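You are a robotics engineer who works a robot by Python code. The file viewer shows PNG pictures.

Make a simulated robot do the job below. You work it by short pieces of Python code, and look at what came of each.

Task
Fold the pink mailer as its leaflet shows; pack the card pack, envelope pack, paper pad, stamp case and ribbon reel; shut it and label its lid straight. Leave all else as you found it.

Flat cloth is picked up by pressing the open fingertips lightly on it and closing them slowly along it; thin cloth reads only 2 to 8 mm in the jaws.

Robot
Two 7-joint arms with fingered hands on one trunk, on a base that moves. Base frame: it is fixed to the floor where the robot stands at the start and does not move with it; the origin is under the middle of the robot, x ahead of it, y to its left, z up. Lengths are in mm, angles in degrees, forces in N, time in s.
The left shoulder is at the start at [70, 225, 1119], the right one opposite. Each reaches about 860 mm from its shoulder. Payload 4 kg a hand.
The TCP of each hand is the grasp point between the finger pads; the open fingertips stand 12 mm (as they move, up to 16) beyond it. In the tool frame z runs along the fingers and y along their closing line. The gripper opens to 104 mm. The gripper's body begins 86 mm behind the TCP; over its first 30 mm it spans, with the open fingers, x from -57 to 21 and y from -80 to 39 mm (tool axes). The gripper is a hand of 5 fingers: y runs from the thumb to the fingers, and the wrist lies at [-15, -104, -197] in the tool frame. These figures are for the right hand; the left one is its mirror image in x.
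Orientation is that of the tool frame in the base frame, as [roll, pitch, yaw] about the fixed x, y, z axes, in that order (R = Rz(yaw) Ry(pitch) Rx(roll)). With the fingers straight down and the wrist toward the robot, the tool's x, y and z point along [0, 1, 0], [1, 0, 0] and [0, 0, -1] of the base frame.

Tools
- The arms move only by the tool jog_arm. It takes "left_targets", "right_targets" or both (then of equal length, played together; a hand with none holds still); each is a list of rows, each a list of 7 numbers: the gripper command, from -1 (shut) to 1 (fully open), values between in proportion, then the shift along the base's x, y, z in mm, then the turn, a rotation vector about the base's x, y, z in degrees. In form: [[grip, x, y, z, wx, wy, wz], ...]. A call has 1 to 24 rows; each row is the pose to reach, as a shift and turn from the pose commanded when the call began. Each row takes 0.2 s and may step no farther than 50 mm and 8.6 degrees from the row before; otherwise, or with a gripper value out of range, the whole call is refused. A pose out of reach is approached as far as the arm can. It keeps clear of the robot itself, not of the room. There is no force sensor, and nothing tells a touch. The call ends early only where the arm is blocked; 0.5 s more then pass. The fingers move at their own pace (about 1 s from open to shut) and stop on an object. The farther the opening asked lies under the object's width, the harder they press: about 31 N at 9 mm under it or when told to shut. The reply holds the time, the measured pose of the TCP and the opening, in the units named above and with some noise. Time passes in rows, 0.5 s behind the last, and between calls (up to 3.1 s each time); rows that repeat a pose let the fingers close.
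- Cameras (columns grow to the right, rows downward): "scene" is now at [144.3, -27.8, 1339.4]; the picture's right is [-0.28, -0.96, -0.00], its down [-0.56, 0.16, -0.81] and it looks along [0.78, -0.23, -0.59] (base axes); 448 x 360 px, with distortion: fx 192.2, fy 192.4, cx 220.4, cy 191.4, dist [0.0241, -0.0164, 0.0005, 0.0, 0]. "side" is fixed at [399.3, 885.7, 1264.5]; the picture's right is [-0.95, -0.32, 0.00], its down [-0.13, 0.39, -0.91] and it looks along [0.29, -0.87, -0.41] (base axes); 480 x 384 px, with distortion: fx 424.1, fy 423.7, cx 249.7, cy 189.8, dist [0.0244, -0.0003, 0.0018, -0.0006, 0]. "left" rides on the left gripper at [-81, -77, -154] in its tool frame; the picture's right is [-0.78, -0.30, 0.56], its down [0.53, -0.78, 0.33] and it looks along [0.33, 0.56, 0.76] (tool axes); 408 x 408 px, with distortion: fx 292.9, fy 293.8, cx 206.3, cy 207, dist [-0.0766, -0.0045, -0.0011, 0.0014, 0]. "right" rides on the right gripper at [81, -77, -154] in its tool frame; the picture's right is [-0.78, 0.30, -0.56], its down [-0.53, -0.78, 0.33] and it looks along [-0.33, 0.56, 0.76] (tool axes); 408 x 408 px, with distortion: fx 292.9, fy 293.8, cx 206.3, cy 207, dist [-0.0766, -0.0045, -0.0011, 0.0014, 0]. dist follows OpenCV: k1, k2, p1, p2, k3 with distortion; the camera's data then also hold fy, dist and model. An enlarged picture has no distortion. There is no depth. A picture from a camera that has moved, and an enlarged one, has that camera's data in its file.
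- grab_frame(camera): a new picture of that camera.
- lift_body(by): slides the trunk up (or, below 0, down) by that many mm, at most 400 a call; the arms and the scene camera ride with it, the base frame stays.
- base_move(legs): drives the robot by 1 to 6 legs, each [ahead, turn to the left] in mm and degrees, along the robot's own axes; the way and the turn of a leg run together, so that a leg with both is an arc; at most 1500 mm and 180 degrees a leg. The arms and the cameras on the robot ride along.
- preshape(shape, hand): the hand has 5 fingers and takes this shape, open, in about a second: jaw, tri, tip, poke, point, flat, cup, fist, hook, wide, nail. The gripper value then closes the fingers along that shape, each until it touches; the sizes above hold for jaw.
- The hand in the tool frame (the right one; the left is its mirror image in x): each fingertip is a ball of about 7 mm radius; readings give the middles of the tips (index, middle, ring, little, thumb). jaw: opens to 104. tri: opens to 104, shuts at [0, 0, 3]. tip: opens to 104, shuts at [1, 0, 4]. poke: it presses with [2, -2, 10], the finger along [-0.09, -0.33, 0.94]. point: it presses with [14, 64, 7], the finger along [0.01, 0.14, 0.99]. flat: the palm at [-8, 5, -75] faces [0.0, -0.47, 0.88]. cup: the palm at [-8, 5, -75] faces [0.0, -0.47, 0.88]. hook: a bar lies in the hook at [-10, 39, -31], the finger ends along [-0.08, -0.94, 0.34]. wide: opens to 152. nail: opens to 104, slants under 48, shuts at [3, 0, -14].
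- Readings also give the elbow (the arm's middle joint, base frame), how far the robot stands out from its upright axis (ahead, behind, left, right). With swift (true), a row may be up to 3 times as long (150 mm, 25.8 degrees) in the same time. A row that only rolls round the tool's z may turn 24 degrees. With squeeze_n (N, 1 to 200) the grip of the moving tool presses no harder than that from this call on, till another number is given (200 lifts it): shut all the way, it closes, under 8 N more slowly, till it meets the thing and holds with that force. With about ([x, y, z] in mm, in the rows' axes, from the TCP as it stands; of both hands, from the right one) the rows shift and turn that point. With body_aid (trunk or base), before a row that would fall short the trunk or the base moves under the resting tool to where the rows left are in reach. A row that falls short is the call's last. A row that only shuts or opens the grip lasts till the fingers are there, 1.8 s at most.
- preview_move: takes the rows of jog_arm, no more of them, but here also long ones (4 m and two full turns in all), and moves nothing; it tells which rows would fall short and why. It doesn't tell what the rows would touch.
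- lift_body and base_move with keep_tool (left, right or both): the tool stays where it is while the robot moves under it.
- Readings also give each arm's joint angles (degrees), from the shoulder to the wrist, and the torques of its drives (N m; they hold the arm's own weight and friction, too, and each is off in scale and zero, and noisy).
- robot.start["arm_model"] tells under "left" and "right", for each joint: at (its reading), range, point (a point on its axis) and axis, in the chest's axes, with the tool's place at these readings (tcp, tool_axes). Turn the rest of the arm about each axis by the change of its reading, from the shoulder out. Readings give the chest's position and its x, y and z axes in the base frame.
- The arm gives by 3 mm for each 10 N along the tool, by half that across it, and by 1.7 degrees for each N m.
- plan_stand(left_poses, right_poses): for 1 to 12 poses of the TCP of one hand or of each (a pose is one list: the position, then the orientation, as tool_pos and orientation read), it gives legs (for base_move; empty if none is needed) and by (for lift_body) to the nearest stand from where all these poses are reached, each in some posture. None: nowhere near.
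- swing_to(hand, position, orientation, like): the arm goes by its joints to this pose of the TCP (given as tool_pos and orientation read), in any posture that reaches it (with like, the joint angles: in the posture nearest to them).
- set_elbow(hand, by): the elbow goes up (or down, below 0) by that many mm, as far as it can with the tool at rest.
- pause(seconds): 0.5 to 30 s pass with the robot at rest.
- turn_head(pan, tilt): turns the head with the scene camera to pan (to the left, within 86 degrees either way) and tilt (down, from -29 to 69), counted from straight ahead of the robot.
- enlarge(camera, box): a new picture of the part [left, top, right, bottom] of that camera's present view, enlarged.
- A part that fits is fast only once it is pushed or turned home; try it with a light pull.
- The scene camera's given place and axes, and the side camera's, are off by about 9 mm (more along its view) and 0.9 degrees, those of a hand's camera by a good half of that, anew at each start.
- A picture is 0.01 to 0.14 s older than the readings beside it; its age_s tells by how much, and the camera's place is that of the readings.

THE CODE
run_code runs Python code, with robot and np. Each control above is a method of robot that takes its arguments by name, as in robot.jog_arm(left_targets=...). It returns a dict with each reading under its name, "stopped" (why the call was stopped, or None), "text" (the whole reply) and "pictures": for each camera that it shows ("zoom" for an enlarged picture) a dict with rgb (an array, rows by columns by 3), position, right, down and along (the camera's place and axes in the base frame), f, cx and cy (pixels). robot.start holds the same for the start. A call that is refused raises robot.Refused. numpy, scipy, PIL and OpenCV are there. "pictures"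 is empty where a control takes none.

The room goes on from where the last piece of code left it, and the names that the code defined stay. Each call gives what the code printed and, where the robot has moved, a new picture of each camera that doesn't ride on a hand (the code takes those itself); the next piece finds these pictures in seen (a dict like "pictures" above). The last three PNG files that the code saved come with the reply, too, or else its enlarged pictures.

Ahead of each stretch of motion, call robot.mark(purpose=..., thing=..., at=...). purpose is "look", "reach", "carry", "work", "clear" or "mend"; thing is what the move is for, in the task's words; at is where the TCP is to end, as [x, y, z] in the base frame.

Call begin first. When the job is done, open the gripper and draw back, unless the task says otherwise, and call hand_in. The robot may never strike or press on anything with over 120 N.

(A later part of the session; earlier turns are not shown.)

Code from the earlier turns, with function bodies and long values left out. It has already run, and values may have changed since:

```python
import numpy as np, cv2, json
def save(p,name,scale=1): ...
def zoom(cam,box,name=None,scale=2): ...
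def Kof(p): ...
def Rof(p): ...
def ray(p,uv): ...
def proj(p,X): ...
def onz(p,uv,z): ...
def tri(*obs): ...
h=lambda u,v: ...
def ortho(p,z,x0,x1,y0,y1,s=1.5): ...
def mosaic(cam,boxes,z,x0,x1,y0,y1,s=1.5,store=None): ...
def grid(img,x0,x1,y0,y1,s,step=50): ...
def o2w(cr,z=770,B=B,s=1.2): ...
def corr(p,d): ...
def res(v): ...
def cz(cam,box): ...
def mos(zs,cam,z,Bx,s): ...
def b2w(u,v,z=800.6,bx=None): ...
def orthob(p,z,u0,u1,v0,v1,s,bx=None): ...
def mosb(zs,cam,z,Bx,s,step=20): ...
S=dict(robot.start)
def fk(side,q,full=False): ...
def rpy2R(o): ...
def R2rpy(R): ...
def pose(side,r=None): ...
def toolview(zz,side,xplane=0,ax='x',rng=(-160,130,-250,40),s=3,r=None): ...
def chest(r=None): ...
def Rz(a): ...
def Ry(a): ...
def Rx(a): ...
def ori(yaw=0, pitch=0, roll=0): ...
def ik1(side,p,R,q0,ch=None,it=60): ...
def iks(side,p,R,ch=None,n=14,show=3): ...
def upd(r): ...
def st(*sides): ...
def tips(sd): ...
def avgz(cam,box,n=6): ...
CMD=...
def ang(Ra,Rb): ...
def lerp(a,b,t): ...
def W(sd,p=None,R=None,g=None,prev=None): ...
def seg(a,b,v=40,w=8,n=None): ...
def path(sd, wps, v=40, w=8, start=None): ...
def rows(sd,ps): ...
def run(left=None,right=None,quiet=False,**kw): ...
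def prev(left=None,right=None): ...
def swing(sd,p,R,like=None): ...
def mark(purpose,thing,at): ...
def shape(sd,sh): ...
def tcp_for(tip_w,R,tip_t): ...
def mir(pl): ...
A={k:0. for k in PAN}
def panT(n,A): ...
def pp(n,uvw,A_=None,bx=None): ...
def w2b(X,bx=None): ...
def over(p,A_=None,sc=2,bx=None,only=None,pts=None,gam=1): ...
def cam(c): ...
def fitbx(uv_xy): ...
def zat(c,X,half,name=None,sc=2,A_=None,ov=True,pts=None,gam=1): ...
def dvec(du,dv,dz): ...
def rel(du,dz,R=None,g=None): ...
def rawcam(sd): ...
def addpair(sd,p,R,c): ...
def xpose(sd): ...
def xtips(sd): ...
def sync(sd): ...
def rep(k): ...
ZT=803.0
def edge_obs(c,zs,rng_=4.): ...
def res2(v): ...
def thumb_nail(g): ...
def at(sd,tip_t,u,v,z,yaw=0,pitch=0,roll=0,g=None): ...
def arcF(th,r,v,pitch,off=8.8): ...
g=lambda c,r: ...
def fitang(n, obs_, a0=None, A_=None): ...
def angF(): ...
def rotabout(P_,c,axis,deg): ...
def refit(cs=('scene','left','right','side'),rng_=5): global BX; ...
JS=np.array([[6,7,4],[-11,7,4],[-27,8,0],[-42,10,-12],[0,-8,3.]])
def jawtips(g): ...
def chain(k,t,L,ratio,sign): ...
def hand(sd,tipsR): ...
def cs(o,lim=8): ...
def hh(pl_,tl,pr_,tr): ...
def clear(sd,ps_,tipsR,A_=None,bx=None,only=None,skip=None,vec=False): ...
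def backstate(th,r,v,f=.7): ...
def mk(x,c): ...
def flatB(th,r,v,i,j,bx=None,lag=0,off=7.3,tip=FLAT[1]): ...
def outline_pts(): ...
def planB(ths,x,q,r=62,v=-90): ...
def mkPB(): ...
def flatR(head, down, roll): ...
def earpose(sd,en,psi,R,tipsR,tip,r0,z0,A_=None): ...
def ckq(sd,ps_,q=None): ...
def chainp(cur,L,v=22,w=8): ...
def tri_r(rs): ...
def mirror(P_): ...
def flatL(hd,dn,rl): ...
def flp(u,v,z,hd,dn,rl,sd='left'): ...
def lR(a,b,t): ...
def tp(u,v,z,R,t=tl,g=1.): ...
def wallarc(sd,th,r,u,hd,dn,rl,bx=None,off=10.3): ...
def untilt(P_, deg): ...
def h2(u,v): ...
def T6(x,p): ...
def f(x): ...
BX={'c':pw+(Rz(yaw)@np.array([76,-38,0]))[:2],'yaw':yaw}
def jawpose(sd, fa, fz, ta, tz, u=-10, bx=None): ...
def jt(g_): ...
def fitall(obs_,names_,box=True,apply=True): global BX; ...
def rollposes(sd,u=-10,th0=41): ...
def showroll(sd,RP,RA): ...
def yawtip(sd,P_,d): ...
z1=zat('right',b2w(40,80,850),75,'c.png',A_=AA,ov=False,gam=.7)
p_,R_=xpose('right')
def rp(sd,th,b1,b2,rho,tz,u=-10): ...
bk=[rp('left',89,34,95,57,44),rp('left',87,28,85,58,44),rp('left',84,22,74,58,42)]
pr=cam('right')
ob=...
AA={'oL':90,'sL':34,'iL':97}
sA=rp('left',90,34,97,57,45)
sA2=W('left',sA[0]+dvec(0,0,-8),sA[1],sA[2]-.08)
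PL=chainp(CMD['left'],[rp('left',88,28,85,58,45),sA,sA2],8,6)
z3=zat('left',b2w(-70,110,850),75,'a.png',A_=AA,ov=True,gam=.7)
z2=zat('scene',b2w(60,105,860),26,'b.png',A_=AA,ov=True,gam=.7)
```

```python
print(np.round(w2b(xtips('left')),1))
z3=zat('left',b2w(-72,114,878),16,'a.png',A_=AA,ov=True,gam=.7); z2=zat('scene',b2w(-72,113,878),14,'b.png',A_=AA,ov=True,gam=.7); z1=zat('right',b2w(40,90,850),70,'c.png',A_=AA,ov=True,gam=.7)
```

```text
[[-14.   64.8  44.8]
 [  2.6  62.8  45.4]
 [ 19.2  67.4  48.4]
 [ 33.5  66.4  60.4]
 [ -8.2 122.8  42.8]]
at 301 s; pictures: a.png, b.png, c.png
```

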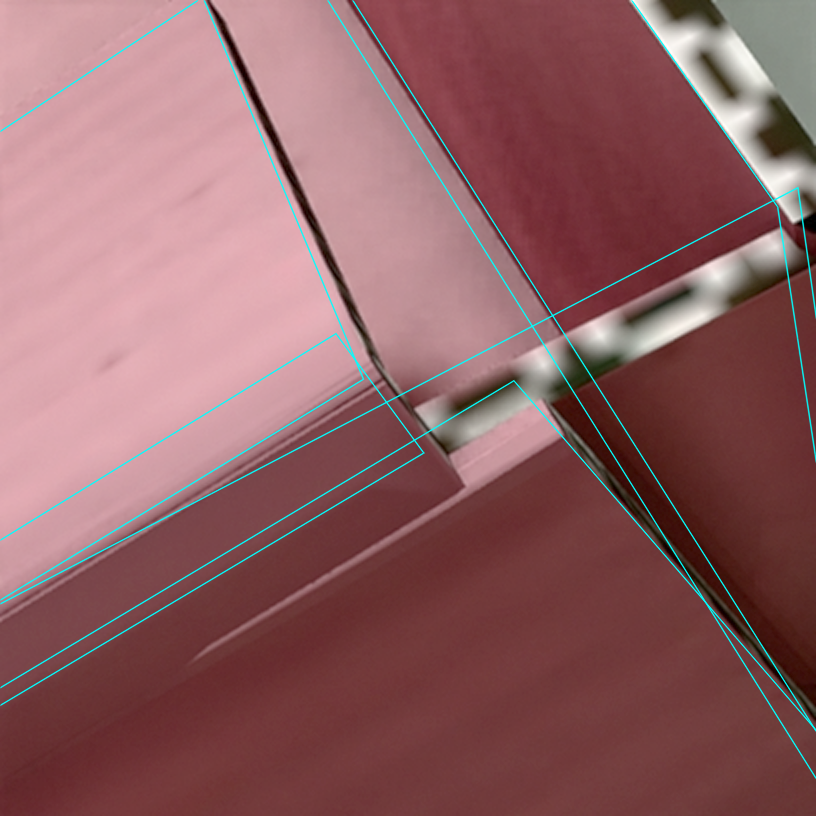

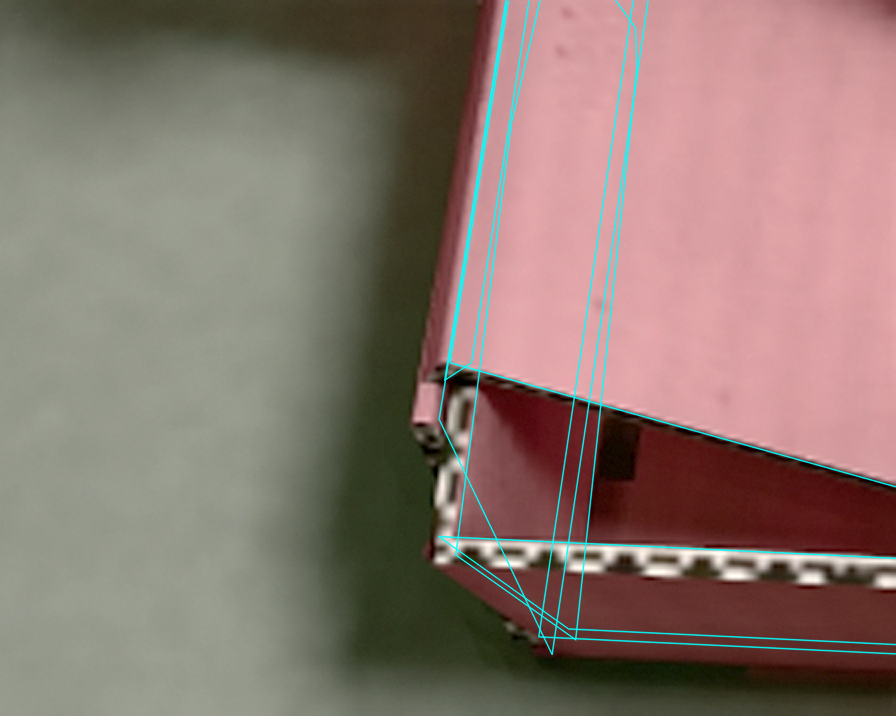

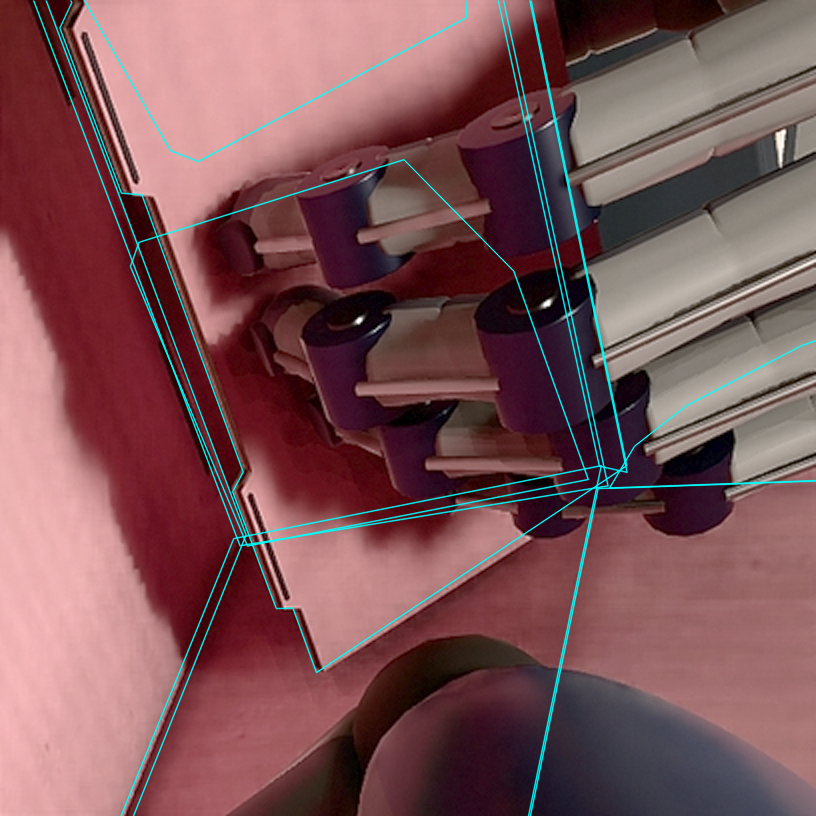

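```python
A.update({'oL':90,'sL':34,'iL':97,'F':78.5,'eFR':81.5})
l0=W('left'); l1=W('left',l0[0]+dvec(0,0,-4.5),None,l0[2]-.08)
r0=W('right'); pa,Ra=xpose('right')
r1=W('right',r0[0]+[0,0,5],None,-.1)
c=w2b(pp('eFR',(-74.5-41,-113-41,-1.5)))
pf=at('right',[0,0,4],c[0],c[1],c[2]+ZT,86,0,0,0.); pf=rotabout(pf,pf[0],dvec(0,1,0),-6)
mid=lerp(r1,pf,.5); mid[0]=mid[0]+dvec(0,-3,6); mid[2]=0.
cF=b2w(-74.5,0,801.5); ax=dvec(0,1,0)
pc_=W('right',pf[0],pf[1],-1.)
arcF=[rotabout(pc_,cF,ax,d) for d in (0,4,8,12)]
arcF=[[P_[0]+[0,0,-dz],P_[1],-1.] for P_,dz in zip(arcF,(3,5,5,5))]
PR=[r0,r0,lerp(r0,r1,.5),r1]+chainp(r1,[mid,pf],18)+[W('right',pf[0],pf[1],g_) for g_ in (-.6,-1,-1,-1)]+arcF
for P_ in PR[3:10]: print(np.round(w2b(P_[0])),cs(clear('right',P_,jt(P_[2]),{'B':90,'eBR':90}),9),'|',cs(clear('right',P_,jt(P_[2]),{'B':76,'eBR':90},only=['eBR','B']),5))
PL=[lerp(l0,l1,.5),l1]
print(len(PR),np.round(w2b(arcF[-1][0])),hh(l1,jt(l1[2]),arcF[-1],JS))
ok=prev(left=PL,right=PR)
```

```text
[  19. -106.   39.]  | 
[   3. -111.   45.]  | 
[ -12. -116.   51.]  | 
[ -28. -117.   51.]  | 
[ -43. -119.   51.]  | 
[ -43. -119.   51.] eFR:8(indextip) eBR:7(littletip) | 
[ -43. -119.   51.] eFR:-2(indextip) eBR:6(littletip) | 
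16 [ -33. -119.   38.] 120(middle-middle)
every row is in reach
at 301 s; pictures: scene, side
```

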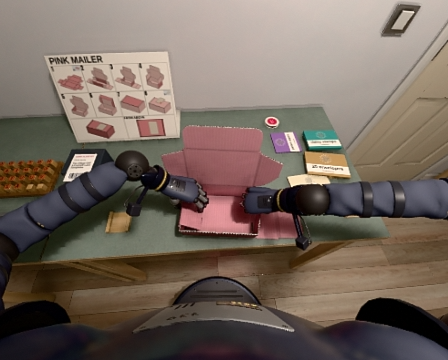

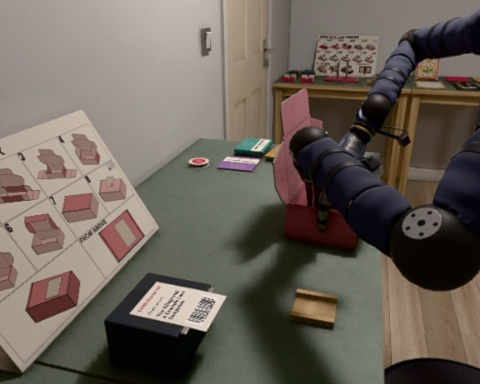

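```python
l0=W('left'); ft=xtips('left')[0]
l1=rotabout(l0,ft,dvec(1,0,0),9); l1=W('left',l1[0]+dvec(0,1,-4),l1[1],-1.)
print('pitch',np.degrees(np.arcsin(l1[1][2,1])),np.degrees(np.arcsin(l0[1][2,1])))
m=lerp(l0,l1,.5); m[2]=l0[2]-.1; m2=W('left',l1[0],l1[1],l0[2]-.2)
run(left=[m,m2,l1,l1],squeeze_n=26)
print(np.round(w2b(xtips('left')),1)); print(S['left_fingertips'])
z3=zat('left',b2w(-70,110,850),75,'a.png',A_=AA,ov=True,gam=.7); z2=zat('scene',b2w(-55,100,860),26,'b.png',A_=AA,ov=True,gam=.7); save(over(cam('right'),AA,gam=.7),'c.png')
```

```text
pitch -5.602519297956555 3.3974807020434454
left t 301.5 pos [501.82  79.28 852.59] err(box) [ 3.33 -1.29  3.67] rot err [-1.22 -0.35 -0.04] gap 43.2 q [ 39.  41. -59. 114.  72. -71. -35.]
[[-12.8  66.1  44.8]
 [  4.7  64.6  43.9]
 [ 20.9  69.   48.1]
 [ 35.   65.1  59.4]
 [ -6.7 123.4  49.3]]
[[-6.1, 27.5, 2.6], [11.3, 29.1, 3.6], [27.6, 24.4, -0.2], [41.8, 27.4, -11.6], [0.0, -29.9, 2.6]]
at 302 s; pictures: scene, side, a.png, b.png, c.png
```

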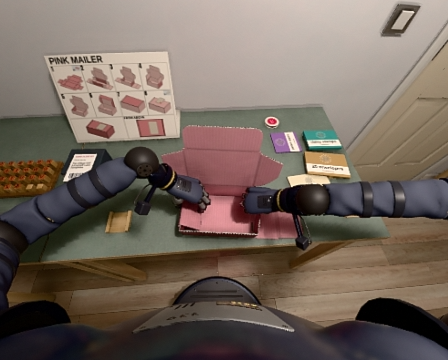

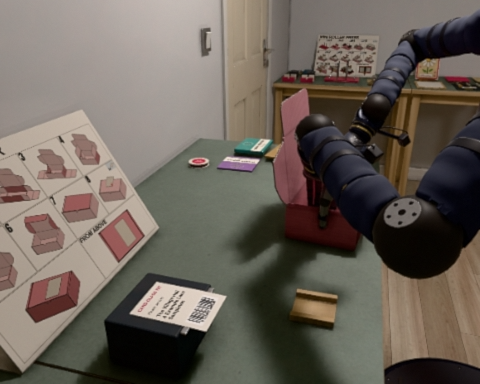

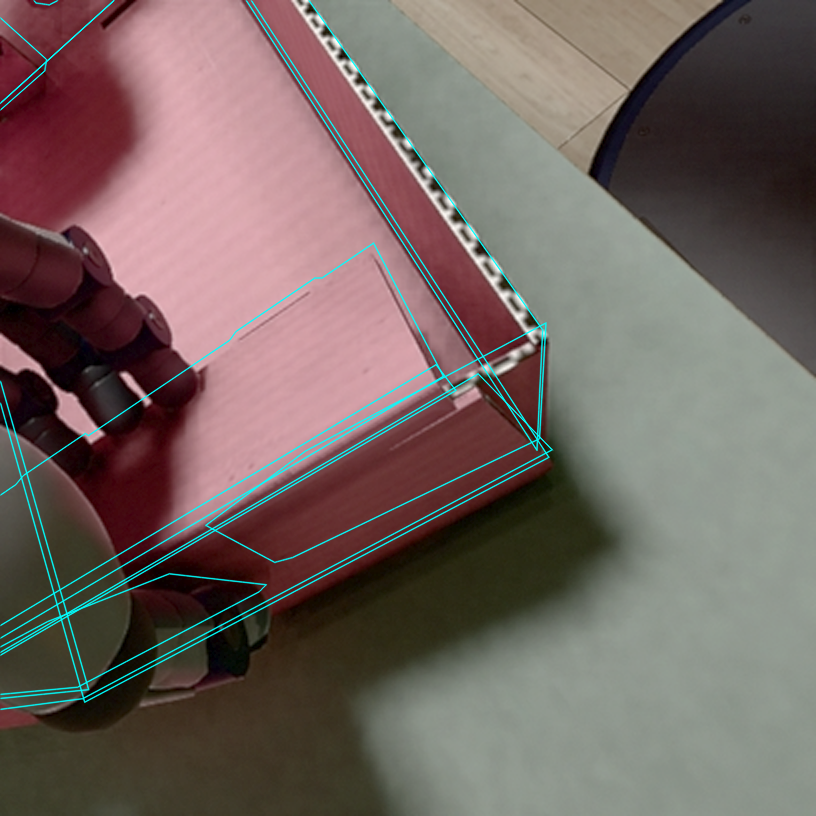

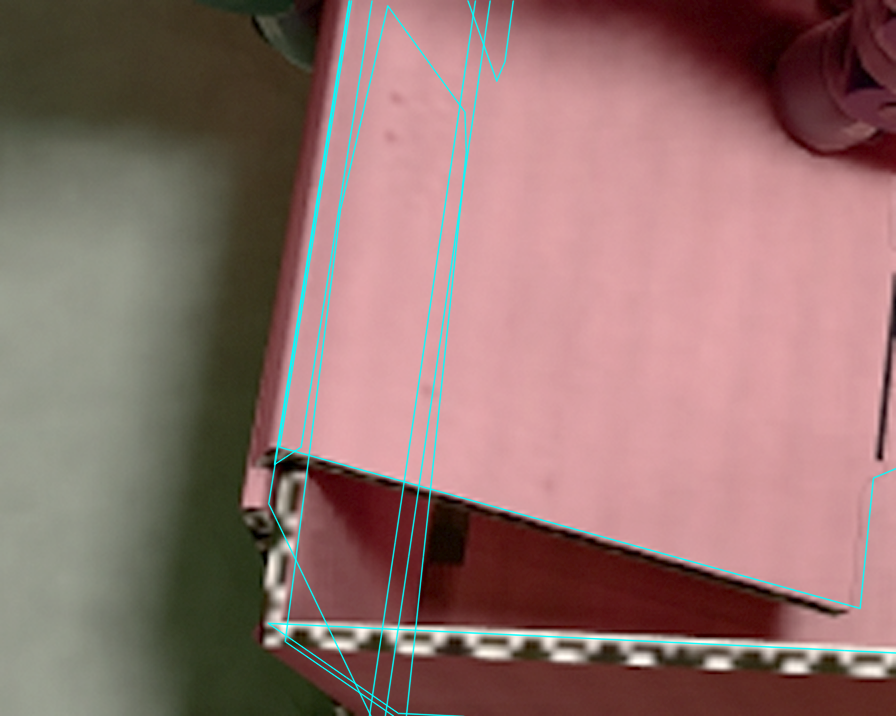

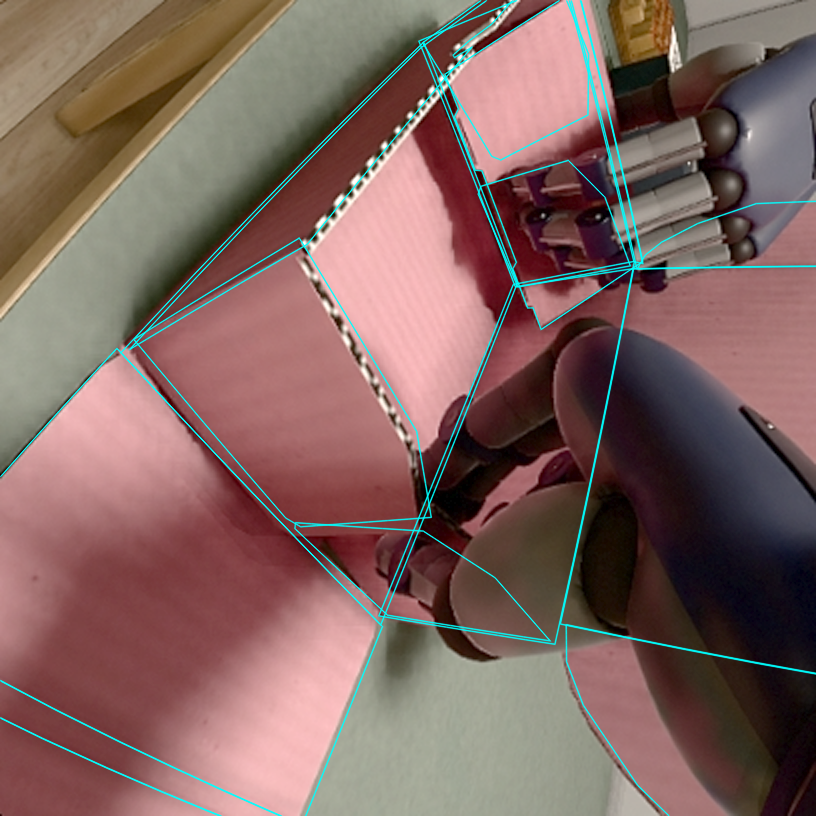

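```python
l0=W('left'); l2=W('left',l0[0]+dvec(0,9,-7),None,-1.)
arcF=[rotabout(pc_,cF,ax,d) for d in (0,2,4,6,8,10.5,12.5)]
arcF=[[P_[0]+[0,0,-dz],P_[1],-1.] for P_,dz in zip(arcF,(3,5,5,5,5,5,5))]
PR=[lerp(r0,r1,.5),r1]+chainp(r1,[mid,pf],18)+[W('right',pf[0],pf[1],g_) for g_ in (-.6,-1,-1,-1)]; n0=len(PR); PR+=arcF+[arcF[-1]]
PL=[l0]*(n0+2)+[lerp(l0,l2,t) for t in (.15,.3,.5,.7,.85,1)]
mark('work','pink mailer: hold front wall upright by its ear',arcF[-1][0])
run(left=PL,right=PR,squeeze_n=27)
print(np.round(w2b(xtips('left')),1)); print(S['left_fingertips'])
AA={'oL':90,'sL':70,'iL':90,'F':90,'B':90}
z3=zat('left',b2w(-70,110,850),75,'a.png',A_=AA,ov=True,gam=.7); save(over(cam('side'),AA),'b.png'); save(over(cam('right'),AA,gam=.7),'c.png')
```

```text
left t 306.9 pos [500.28  82.42 851.28] err(box) [ 1.6  -7.25  9.36] rot err [-1.72 -0.7  -0.45] gap 45.0 q [ 39.  42. -58. 114.  73. -70. -37.]
right t 306.9 pos [ 458.01 -130.06  850.27] err(box) [-5.52  0.82  9.58] rot err [ 0.24 -0.35  0.69] gap 0.1 q [  86.   55. -121.  120.   94.  -29.  -29.]
[[-13.   68.   43.5]
 [  3.6  65.4  43.3]
 [ 18.9  70.5  47.1]
 [ 33.   67.9  58.6]
 [ -7.6 125.4  47. ]]
[[-4.5, 28.7, 2.8], [12.2, 31.2, 3.0], [27.5, 25.7, -0.2], [41.8, 27.4, -11.6], [0.6, -28.9, 3.3]]
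at 307 s; pictures: scene, side, a.png, b.png, c.png
```

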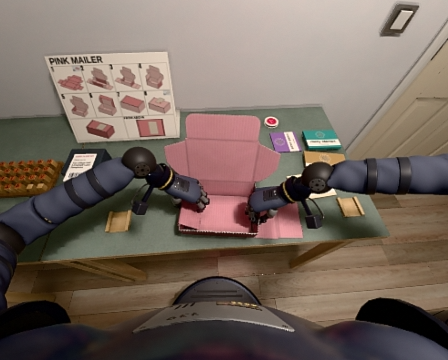

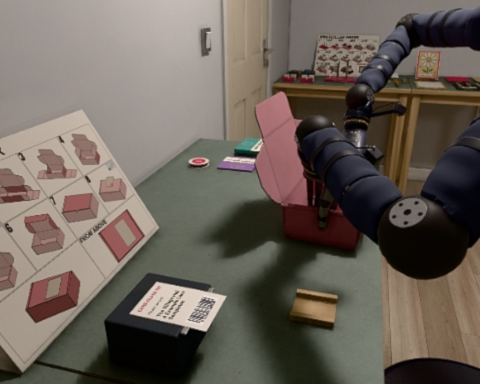

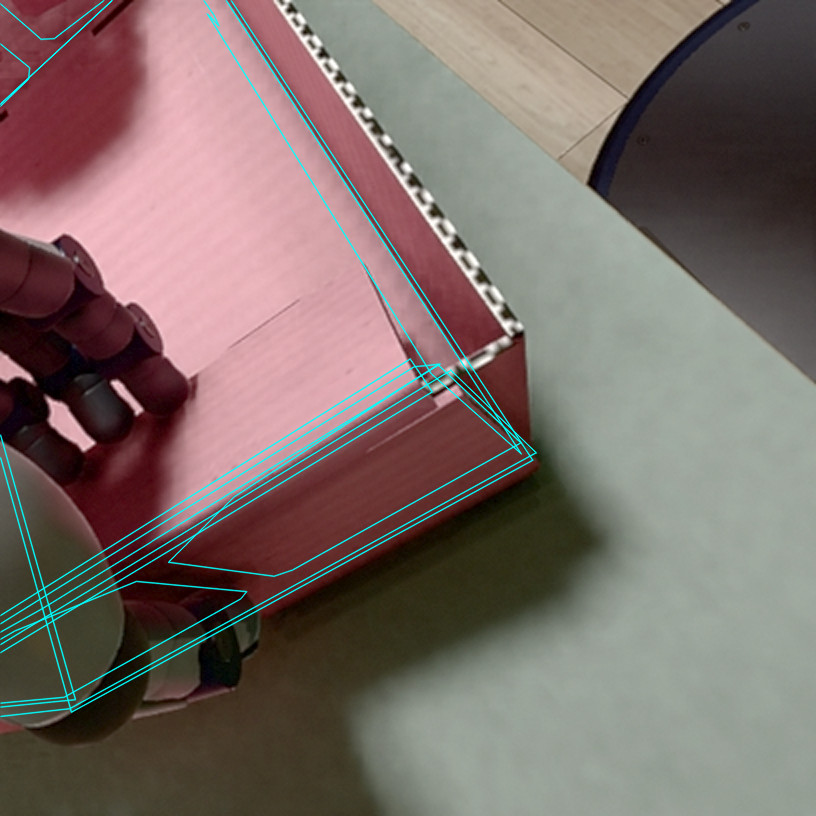

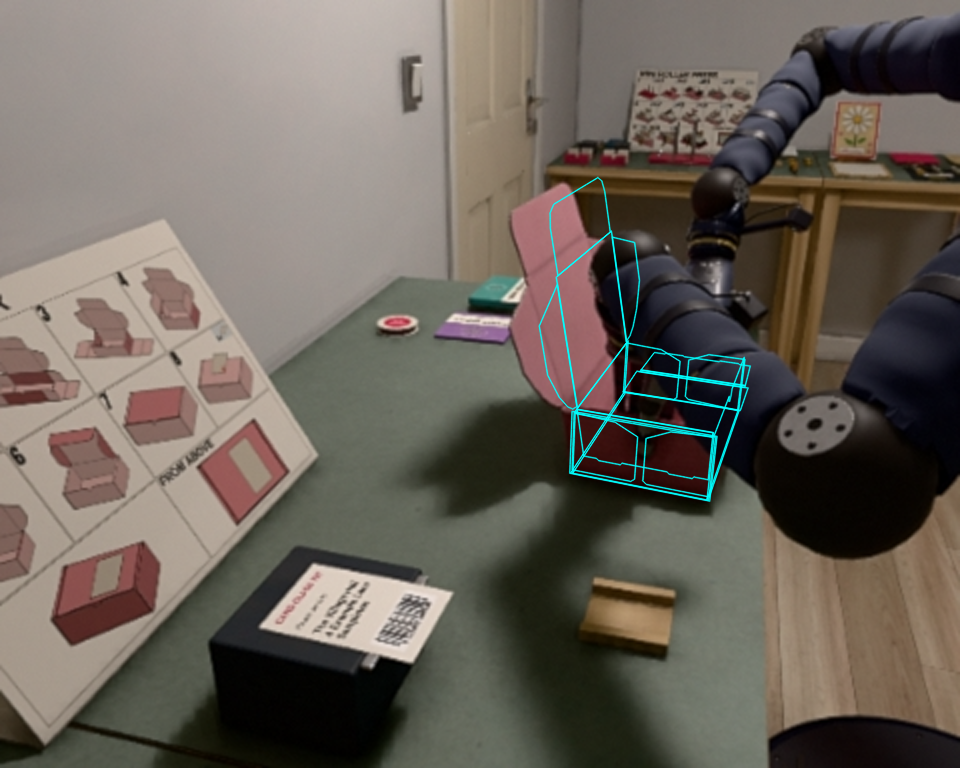

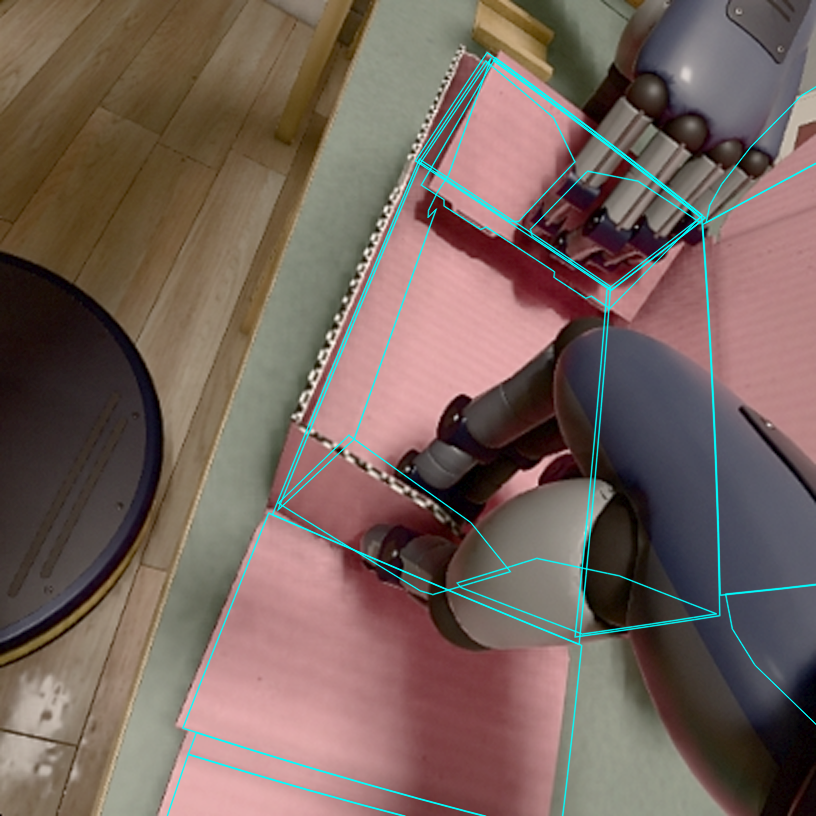

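```python
pL,RL=xpose('left'); pR,RR=xpose('right')
l1=[pL+dvec(-1.5,1,-1.0),RL,-.16]
PL=[lerp([CMD['left'][0],CMD['left'][1],-.3],l1,.5),l1]
r1=[pR+dvec(0,-1,0),RR,-1.]; r2=[r1[0]+[0,0,2],RR,0.]
r3=[r2[0]+dvec(4,3,58),lR(RR,Rz(BX['yaw'])@ori(0,6,0),.12),.3]
wp=at('right',[0,0,0],-22,-103,ZT+102,0,6,0,1.)
PR=[lerp([CMD['right'][0],CMD['right'][1],-1.],r1,.6),lerp(r1,r2,.5),r2]+chainp(r2,[r3,wp],26)
for P_ in PR[2:]: print(np.round(w2b(P_[0])),cs(clear('right',P_,jt(P_[2]),{'B':80,'eBR':90,'F':78.5}),12),hh(l1,jt(-.16),P_,jt(P_[2])))
mark('mend','pink mailer: hold both walls upright',wp[0])
if prev(left=PL,right=PR):
    run(left=PL,right=PR); shape('right','wide'); print(S['right_fingertips'],S['right_finger_gap'])
A.update({'B':80,'eBR':88})
save(over(cam('scene')),'a.png'); save(over(cam('left'),gam=.7),'b.png'); save(over(cam('right'),gam=.7),'c.png')
```

```text
[ -38. -119.   49.]  108(middle-ring)
[ -37. -118.   69.]  107(middle-middle)
[ -35. -117.   88.]  106(middle-middle)
[ -34. -116.  107.]  106(middle-middle)
[ -33. -115.  107.]  106(middle-index)
[ -32. -114.  106.]  104(middle-index)
[ -30. -112.  106.]  104(middle-index)
[ -29. -111.  105.]  105(middle-index)
[ -28. -110.  105.]  107(middle-index)
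[ -27. -108.  104.]  111(ring-index)
[ -26. -107.  104.]  116(ring-index)
[ -24. -106.  103.]  121(palm-index)
[ -23. -104.  103.]  126(palm-index)
[ -22. -103.  102.]  132(palm-index)
right hand would fall short: row 13, 14, 15, 16 (row 13: joint 4 at its end (1 is at the shoulder); short by 1.0 mm and 8.0 degrees; another posture of the arm reaches the last pose; with body_aid the robot looks for a place from which the rows are in reach)
at 307 s; pictures: scene, side, a.png, b.png, c.png
```

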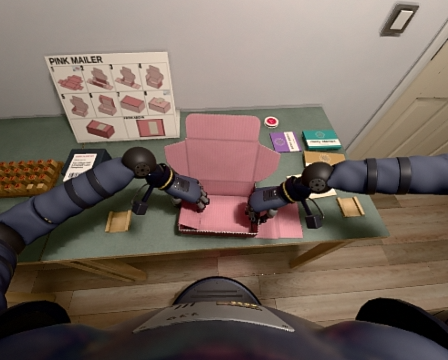

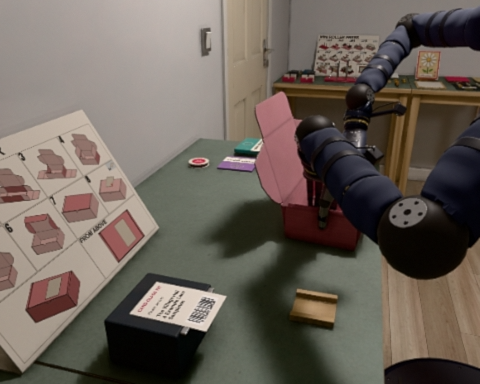

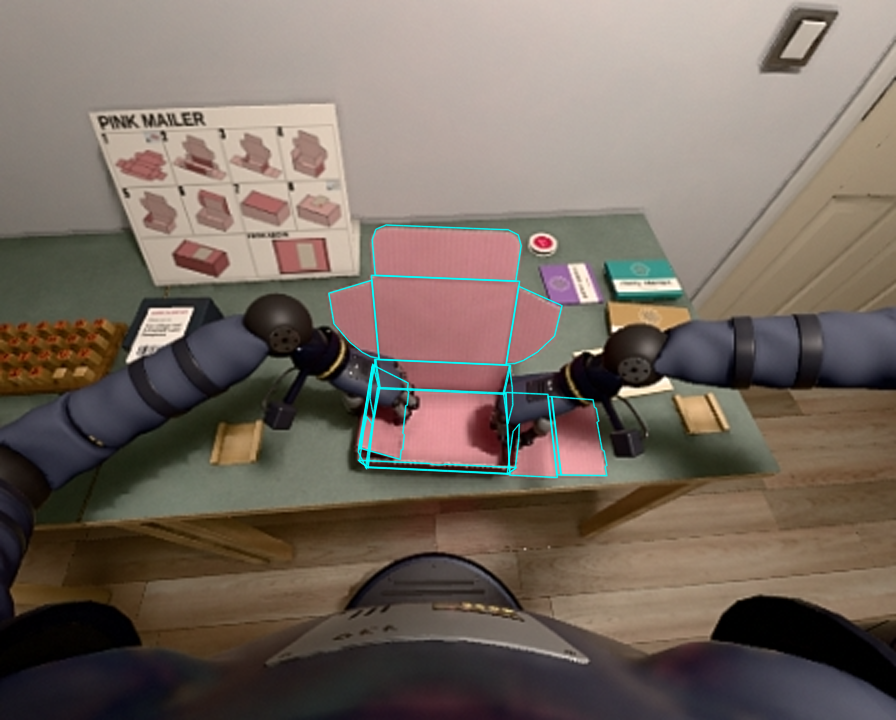

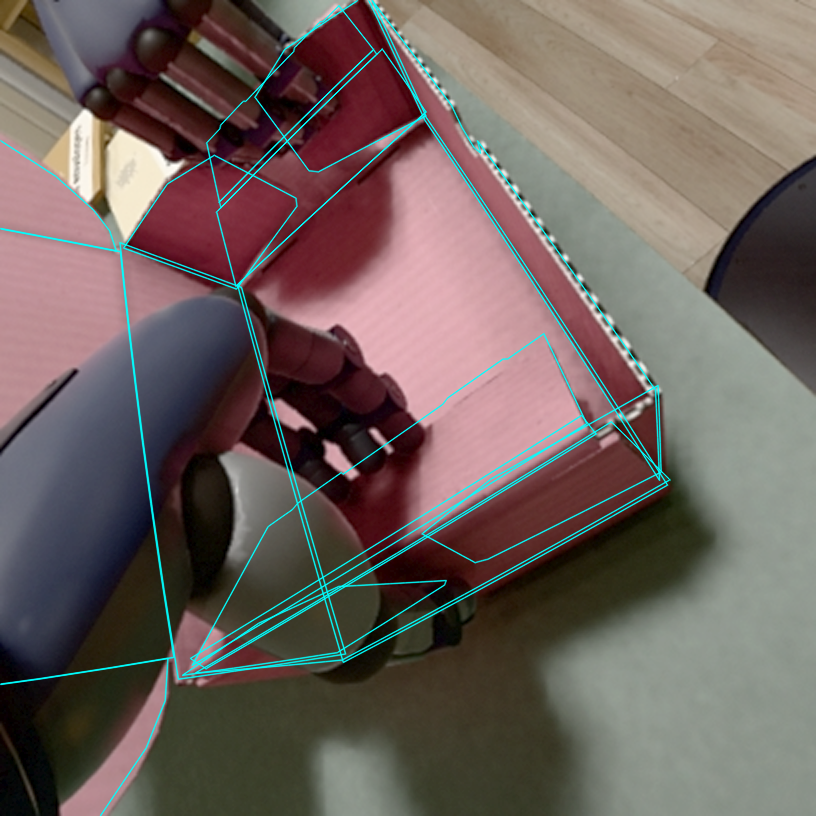

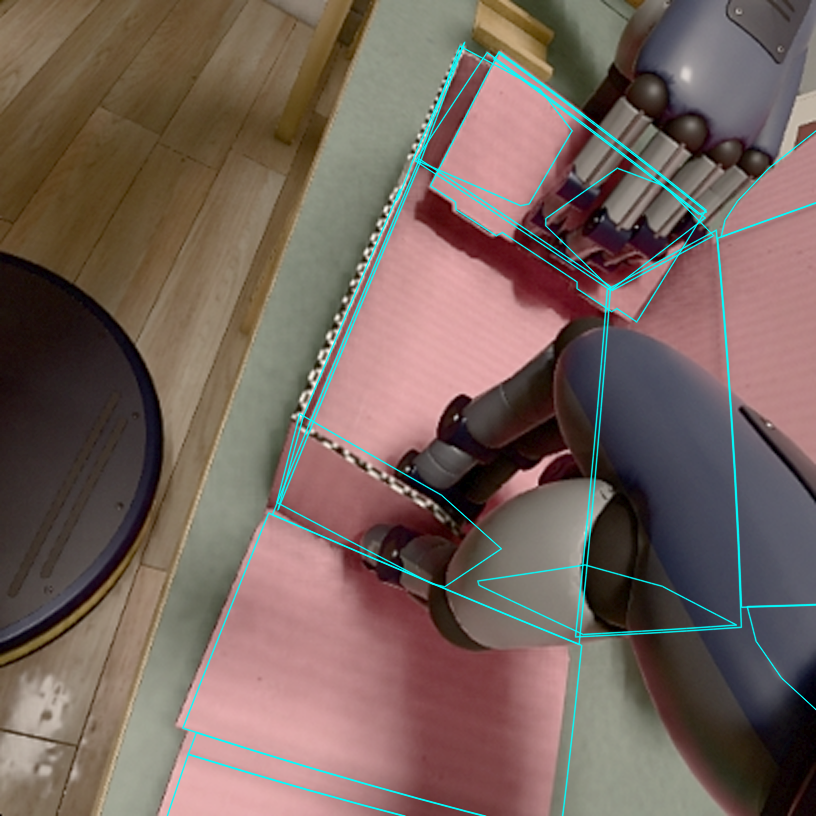

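```python
cp,cR=chest()
for dz in (100,150):
    iks('right',wp[0],wp[1],ch=(cp+[0,0,dz],cR),n=8,show=1); iks('left',l1[0],l1[1],ch=(cp+[0,0,dz],cR),n=8,show=1)
PR=[lerp([CMD['right'][0],CMD['right'][1],-1.],r1,.6),lerp(r1,r2,.5),r2]+chainp(r2,[r3],26)
run(left=PL,right=PR)
r=upd(robot.lift_body(by=140,keep_tool='both')); print(r['text'][:300])
rep('left'); rep('right'); print(np.round(w2b(xtips('left')),1))
PR=seg(CMD['right'],wp,26)
ok=prev(right=PR)
```

```text
right margin 14 [-17.  10. -30. 130. -24. -74.  34.] elbow [  94. -277. 1002.]
   left margin 42 [ 30.  38. -60. 102.  68. -61. -48.] elbow [ 322.  412. 1092.]
   right margin 22 [  52.   37. -112.  122.   -4.  -86.  110.] elbow [ 383. -414. 1194.]
   left margin 50 [ 18.  30. -48.  94.  61. -65. -58.] elbow [ 285.  375. 1098.]
left t 309.7 pos [501.69  81.02 852.18] err(box) [ 2.98 -2.31  1.9 ] rot err [-0.41 -0.22 -0.07] gap 45.0 q [ 38.  42. -58. 115.  73. -70. -36.]
right t 309.7 pos [ 463.16 -128.66  911.92] err(box) [ 1.06 -0.29  1.64] rot err [ 0.03 -0.34  0.36] gap 67.6 q [  93.   61. -118.  130.   83.  -33.   -6.]
time_s: 312.5
left_tool_pos: [501.4, 80.5, 851.0]
left_orientation: [-176.2, -0.9, -4.0]
left_finger_gap: 44.0
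left_shape: jaw
left_fingertips: [[-6.1, 28.9, 3.4], [11.0, 29.7, 3.8], [27.7, 24.8, -0.4], [41.8, 27.4, -11.6], [0.5, -30.9, 2.9]]
left_joint angles: [29.6, 36.6, -64.1, 96.1, 67.9, -55.9,
left t 312.5 pos [501.39  82.05 850.73] err(box) [ 2.63 -1.3   0.46] rot err [-0.14 -0.06 -0.11] gap 44.0 q [ 30.  37. -64.  96.  68. -56. -51.]
right t 312.5 pos [ 463.09 -127.86  911.27] err(box) [0.94 0.5  1.  ] rot err [ 0.19 -0.34  0.44] gap 67.6 q [  74.   52. -123.  114.   65.  -18.   -2.]
[[-13.6  67.5  42.3]
 [  3.5  66.6  42.1]
 [ 20.2  71.1  46.9]
 [ 34.1  67.6  58.1]
 [ -6.5 127.1  46.9]]
every row is in reach
at 313 s; pictures: scene, side
```

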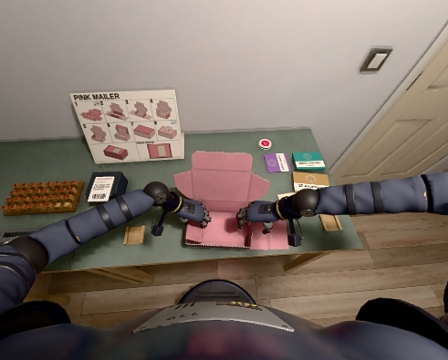

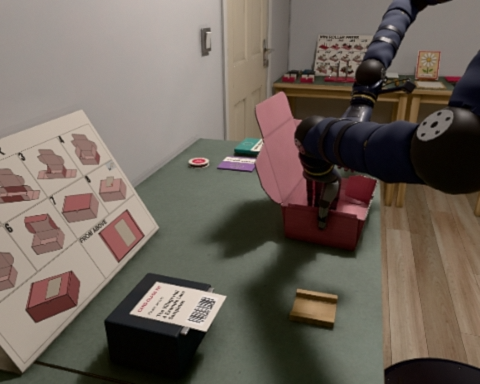

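```python
run(right=PR); shape('right','wide'); print(S['right_fingertips'],S['right_finger_gap'])
save(over(cam('scene')),'a.png'); save(over(cam('left'),gam=.7),'b.png'); save(over(cam('right'),gam=.7),'c.png')
```

```text
right t 315.8 pos [ 475.25 -116.28  907.69] err(box) [ 0.49 -0.45  2.69] rot err [-0.02 -0.18  0.43] gap 97.9 q [ 23.  40. -80. 124. -13. -84.  86.]
[[6.5, 82.1, -14.0], [-11.2, 80.8, -11.7], [-26.8, 80.2, -14.0], [-45.4, 74.9, -33.7], [1.7, -83.8, -13.3]] 150.1
at 317 s; pictures: scene, side, a.png, b.png, c.png
```

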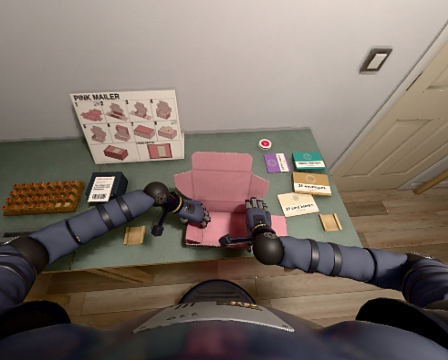

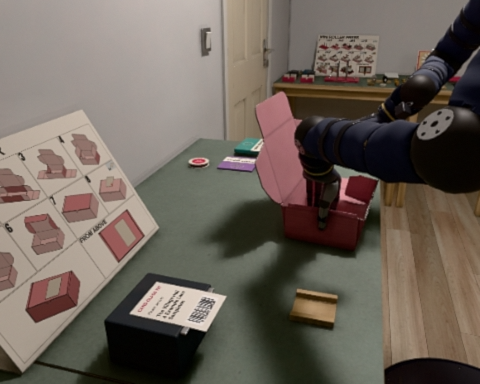

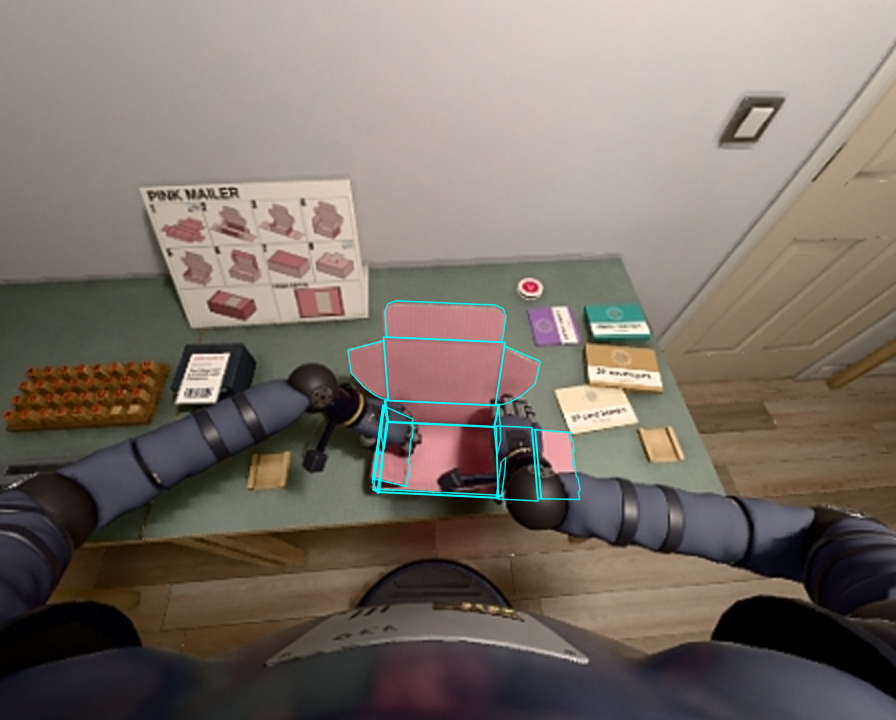

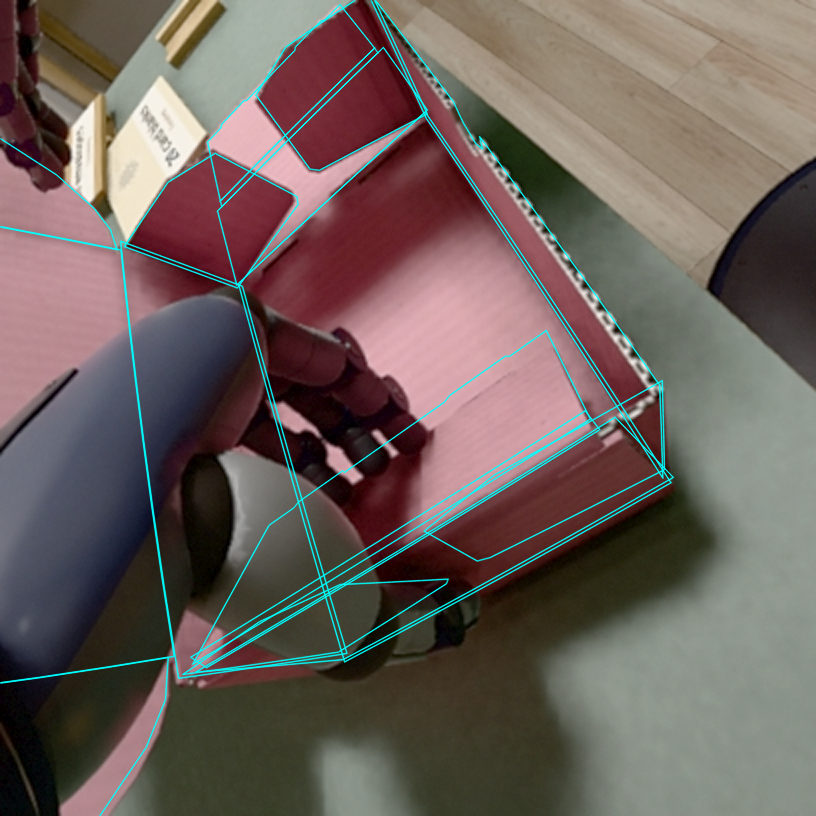

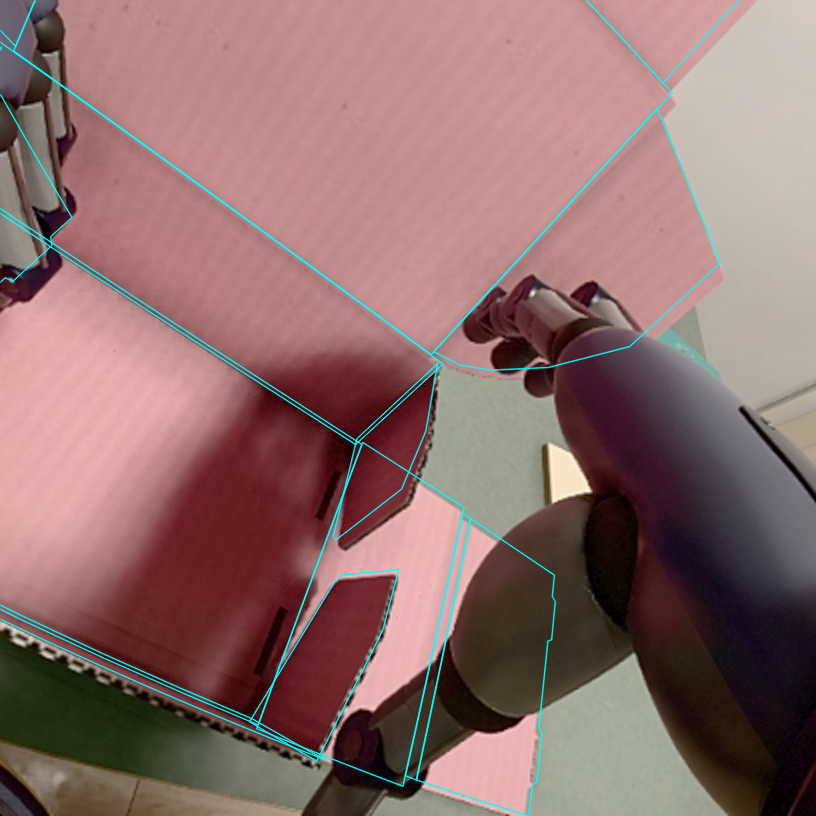

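```python
zr=zat('right',b2w(0,-115,850),85,'a.png',ov=True,gam=.7); zl=zat('left',b2w(10,-115,850),90,'b.png',ov=True,gam=.7)
print(np.round(w2b(xtips('right')),1))
```

```text
[[  58.5  -96.4  127.4]
 [  57.6 -114.1  125. ]
 [  56.8 -129.7  127.2]
 [  49.6 -148.4  146.3]
 [-106.4 -102.5  108.9]]
at 317 s; pictures: a.png, b.png
```

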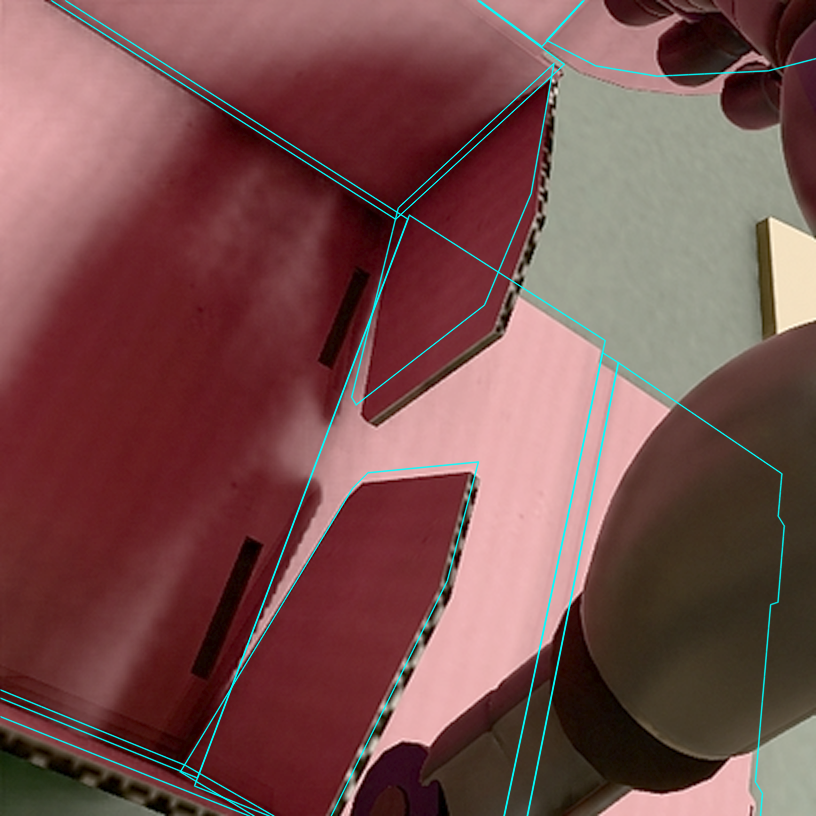

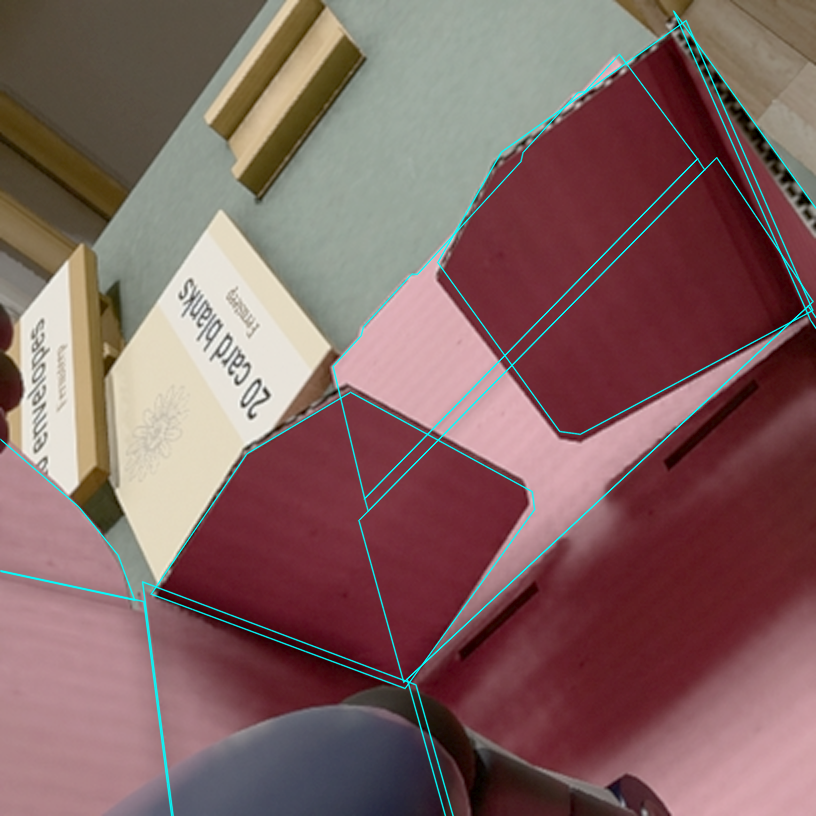

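```python
ob=[(zr,h2(500,334),'eBR',(132,-183,-1.5)),(zr,h2(541,217),'eBR',(144.5,-158,-1.5)),(zr,h2(556,72),'eBR',(147.5,-113,-1.5)),
(zr,h2(362,270),'base',(55,-109.5)),(zr,h2(326,365),'base',(24,-109.5)),(zr,h2(254,540),'base',(-24,-109.5)),(zr,h2(200,676),'base',(-55,-109.5)),
(zr,h2(474,476),'eFR',(-132,-183,-1.5)),(zr,h2(450,590),'eFR',(-144.5,-158,-1.5)),
(zl,h2(345,386),'eBR',(132,-183,-1.5)),(zl,h2(243,453),'eBR',(144.5,-158,-1.5)),(zl,h2(463,657),'base',(55,-109.5)),(zl,h2(535,587),'base',(24,-109.5)),(zl,h2(668,464),'base',(-24,-109.5)),(zl,h2(755,385),'base',(-55,-109.5)),
(zl,h2(439,268),'eFR',(-132,-183,-1.5)),(zl,h2(499,157),'eFR',(-144.5,-158,-1.5)),(cam('left'),h2(672,492),'oL',(-76,116,-3)),(cam('left'),h2(655,395),'F',(-149.5,113,-1.5))]
fitall(ob,['F','B','eBR','eFR'])
for a_,b_ in (((500,334),(345,386)),((541,217),(243,453)),((556,72),(155,592))):
    X,e=tri((zr,h2(*a_)),(zl,h2(*b_))); print(np.round(w2b(X),1),e)
for B_ in (A['B'],90): print(np.round(w2b(pp('eBR',[(147.5,-113,-1.5),(144.5,-158,-1.5),(132,-183,-1.5)],{'B':B_})),1).tolist())
print(np.round(w2b(xtips('right')),1)); print(np.round(w2b(xtips('left')),1))
save(over(cam('right'),pts=xtips('right'),only=[],gam=.7),'c.png')
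```

```text
BX [503.5 -13.4  -4.1] {'F': np.float64(79.7), 'B': np.float64(80.8), 'eBR': np.float64(83.8), 'eFR': np.float64(80.5)} res [2.  1.7 0.4 2.3 2.  1.7 1.4 2.3 1.6 3.  3.7 2.  2.2 0.9 2.4 1.  0.7 1.1 0.4]
[  17.2 -122.7   63.9] [2.2, 2.2]
[  45.2 -120.3   71.4] [2.1, 2.1]
[  88.3 -113.8   68.6] [0.3, 0.3]
[[86.2, -113.0, 70.6], [41.6, -117.8, 74.8], [15.0, -120.5, 66.4]]
[[74.5, -113.0, 71.5], [29.8, -117.8, 68.5], [4.9, -120.5, 56.0]]
[[  59.1  -96.7  127.4]
 [  58.4 -114.4  125. ]
 [  57.9 -130.   127.2]
 [  50.9 -148.7  146.3]
 [-105.6 -104.7  108.9]]
[[-14.7  66.6  42. ]
 [  2.3  65.3  41.6]
 [ 19.   70.6  46.6]
 [ 33.4  69.   58. ]
 [ -8.6 125.3  47. ]]
at 317 s; pictures: c.png
```

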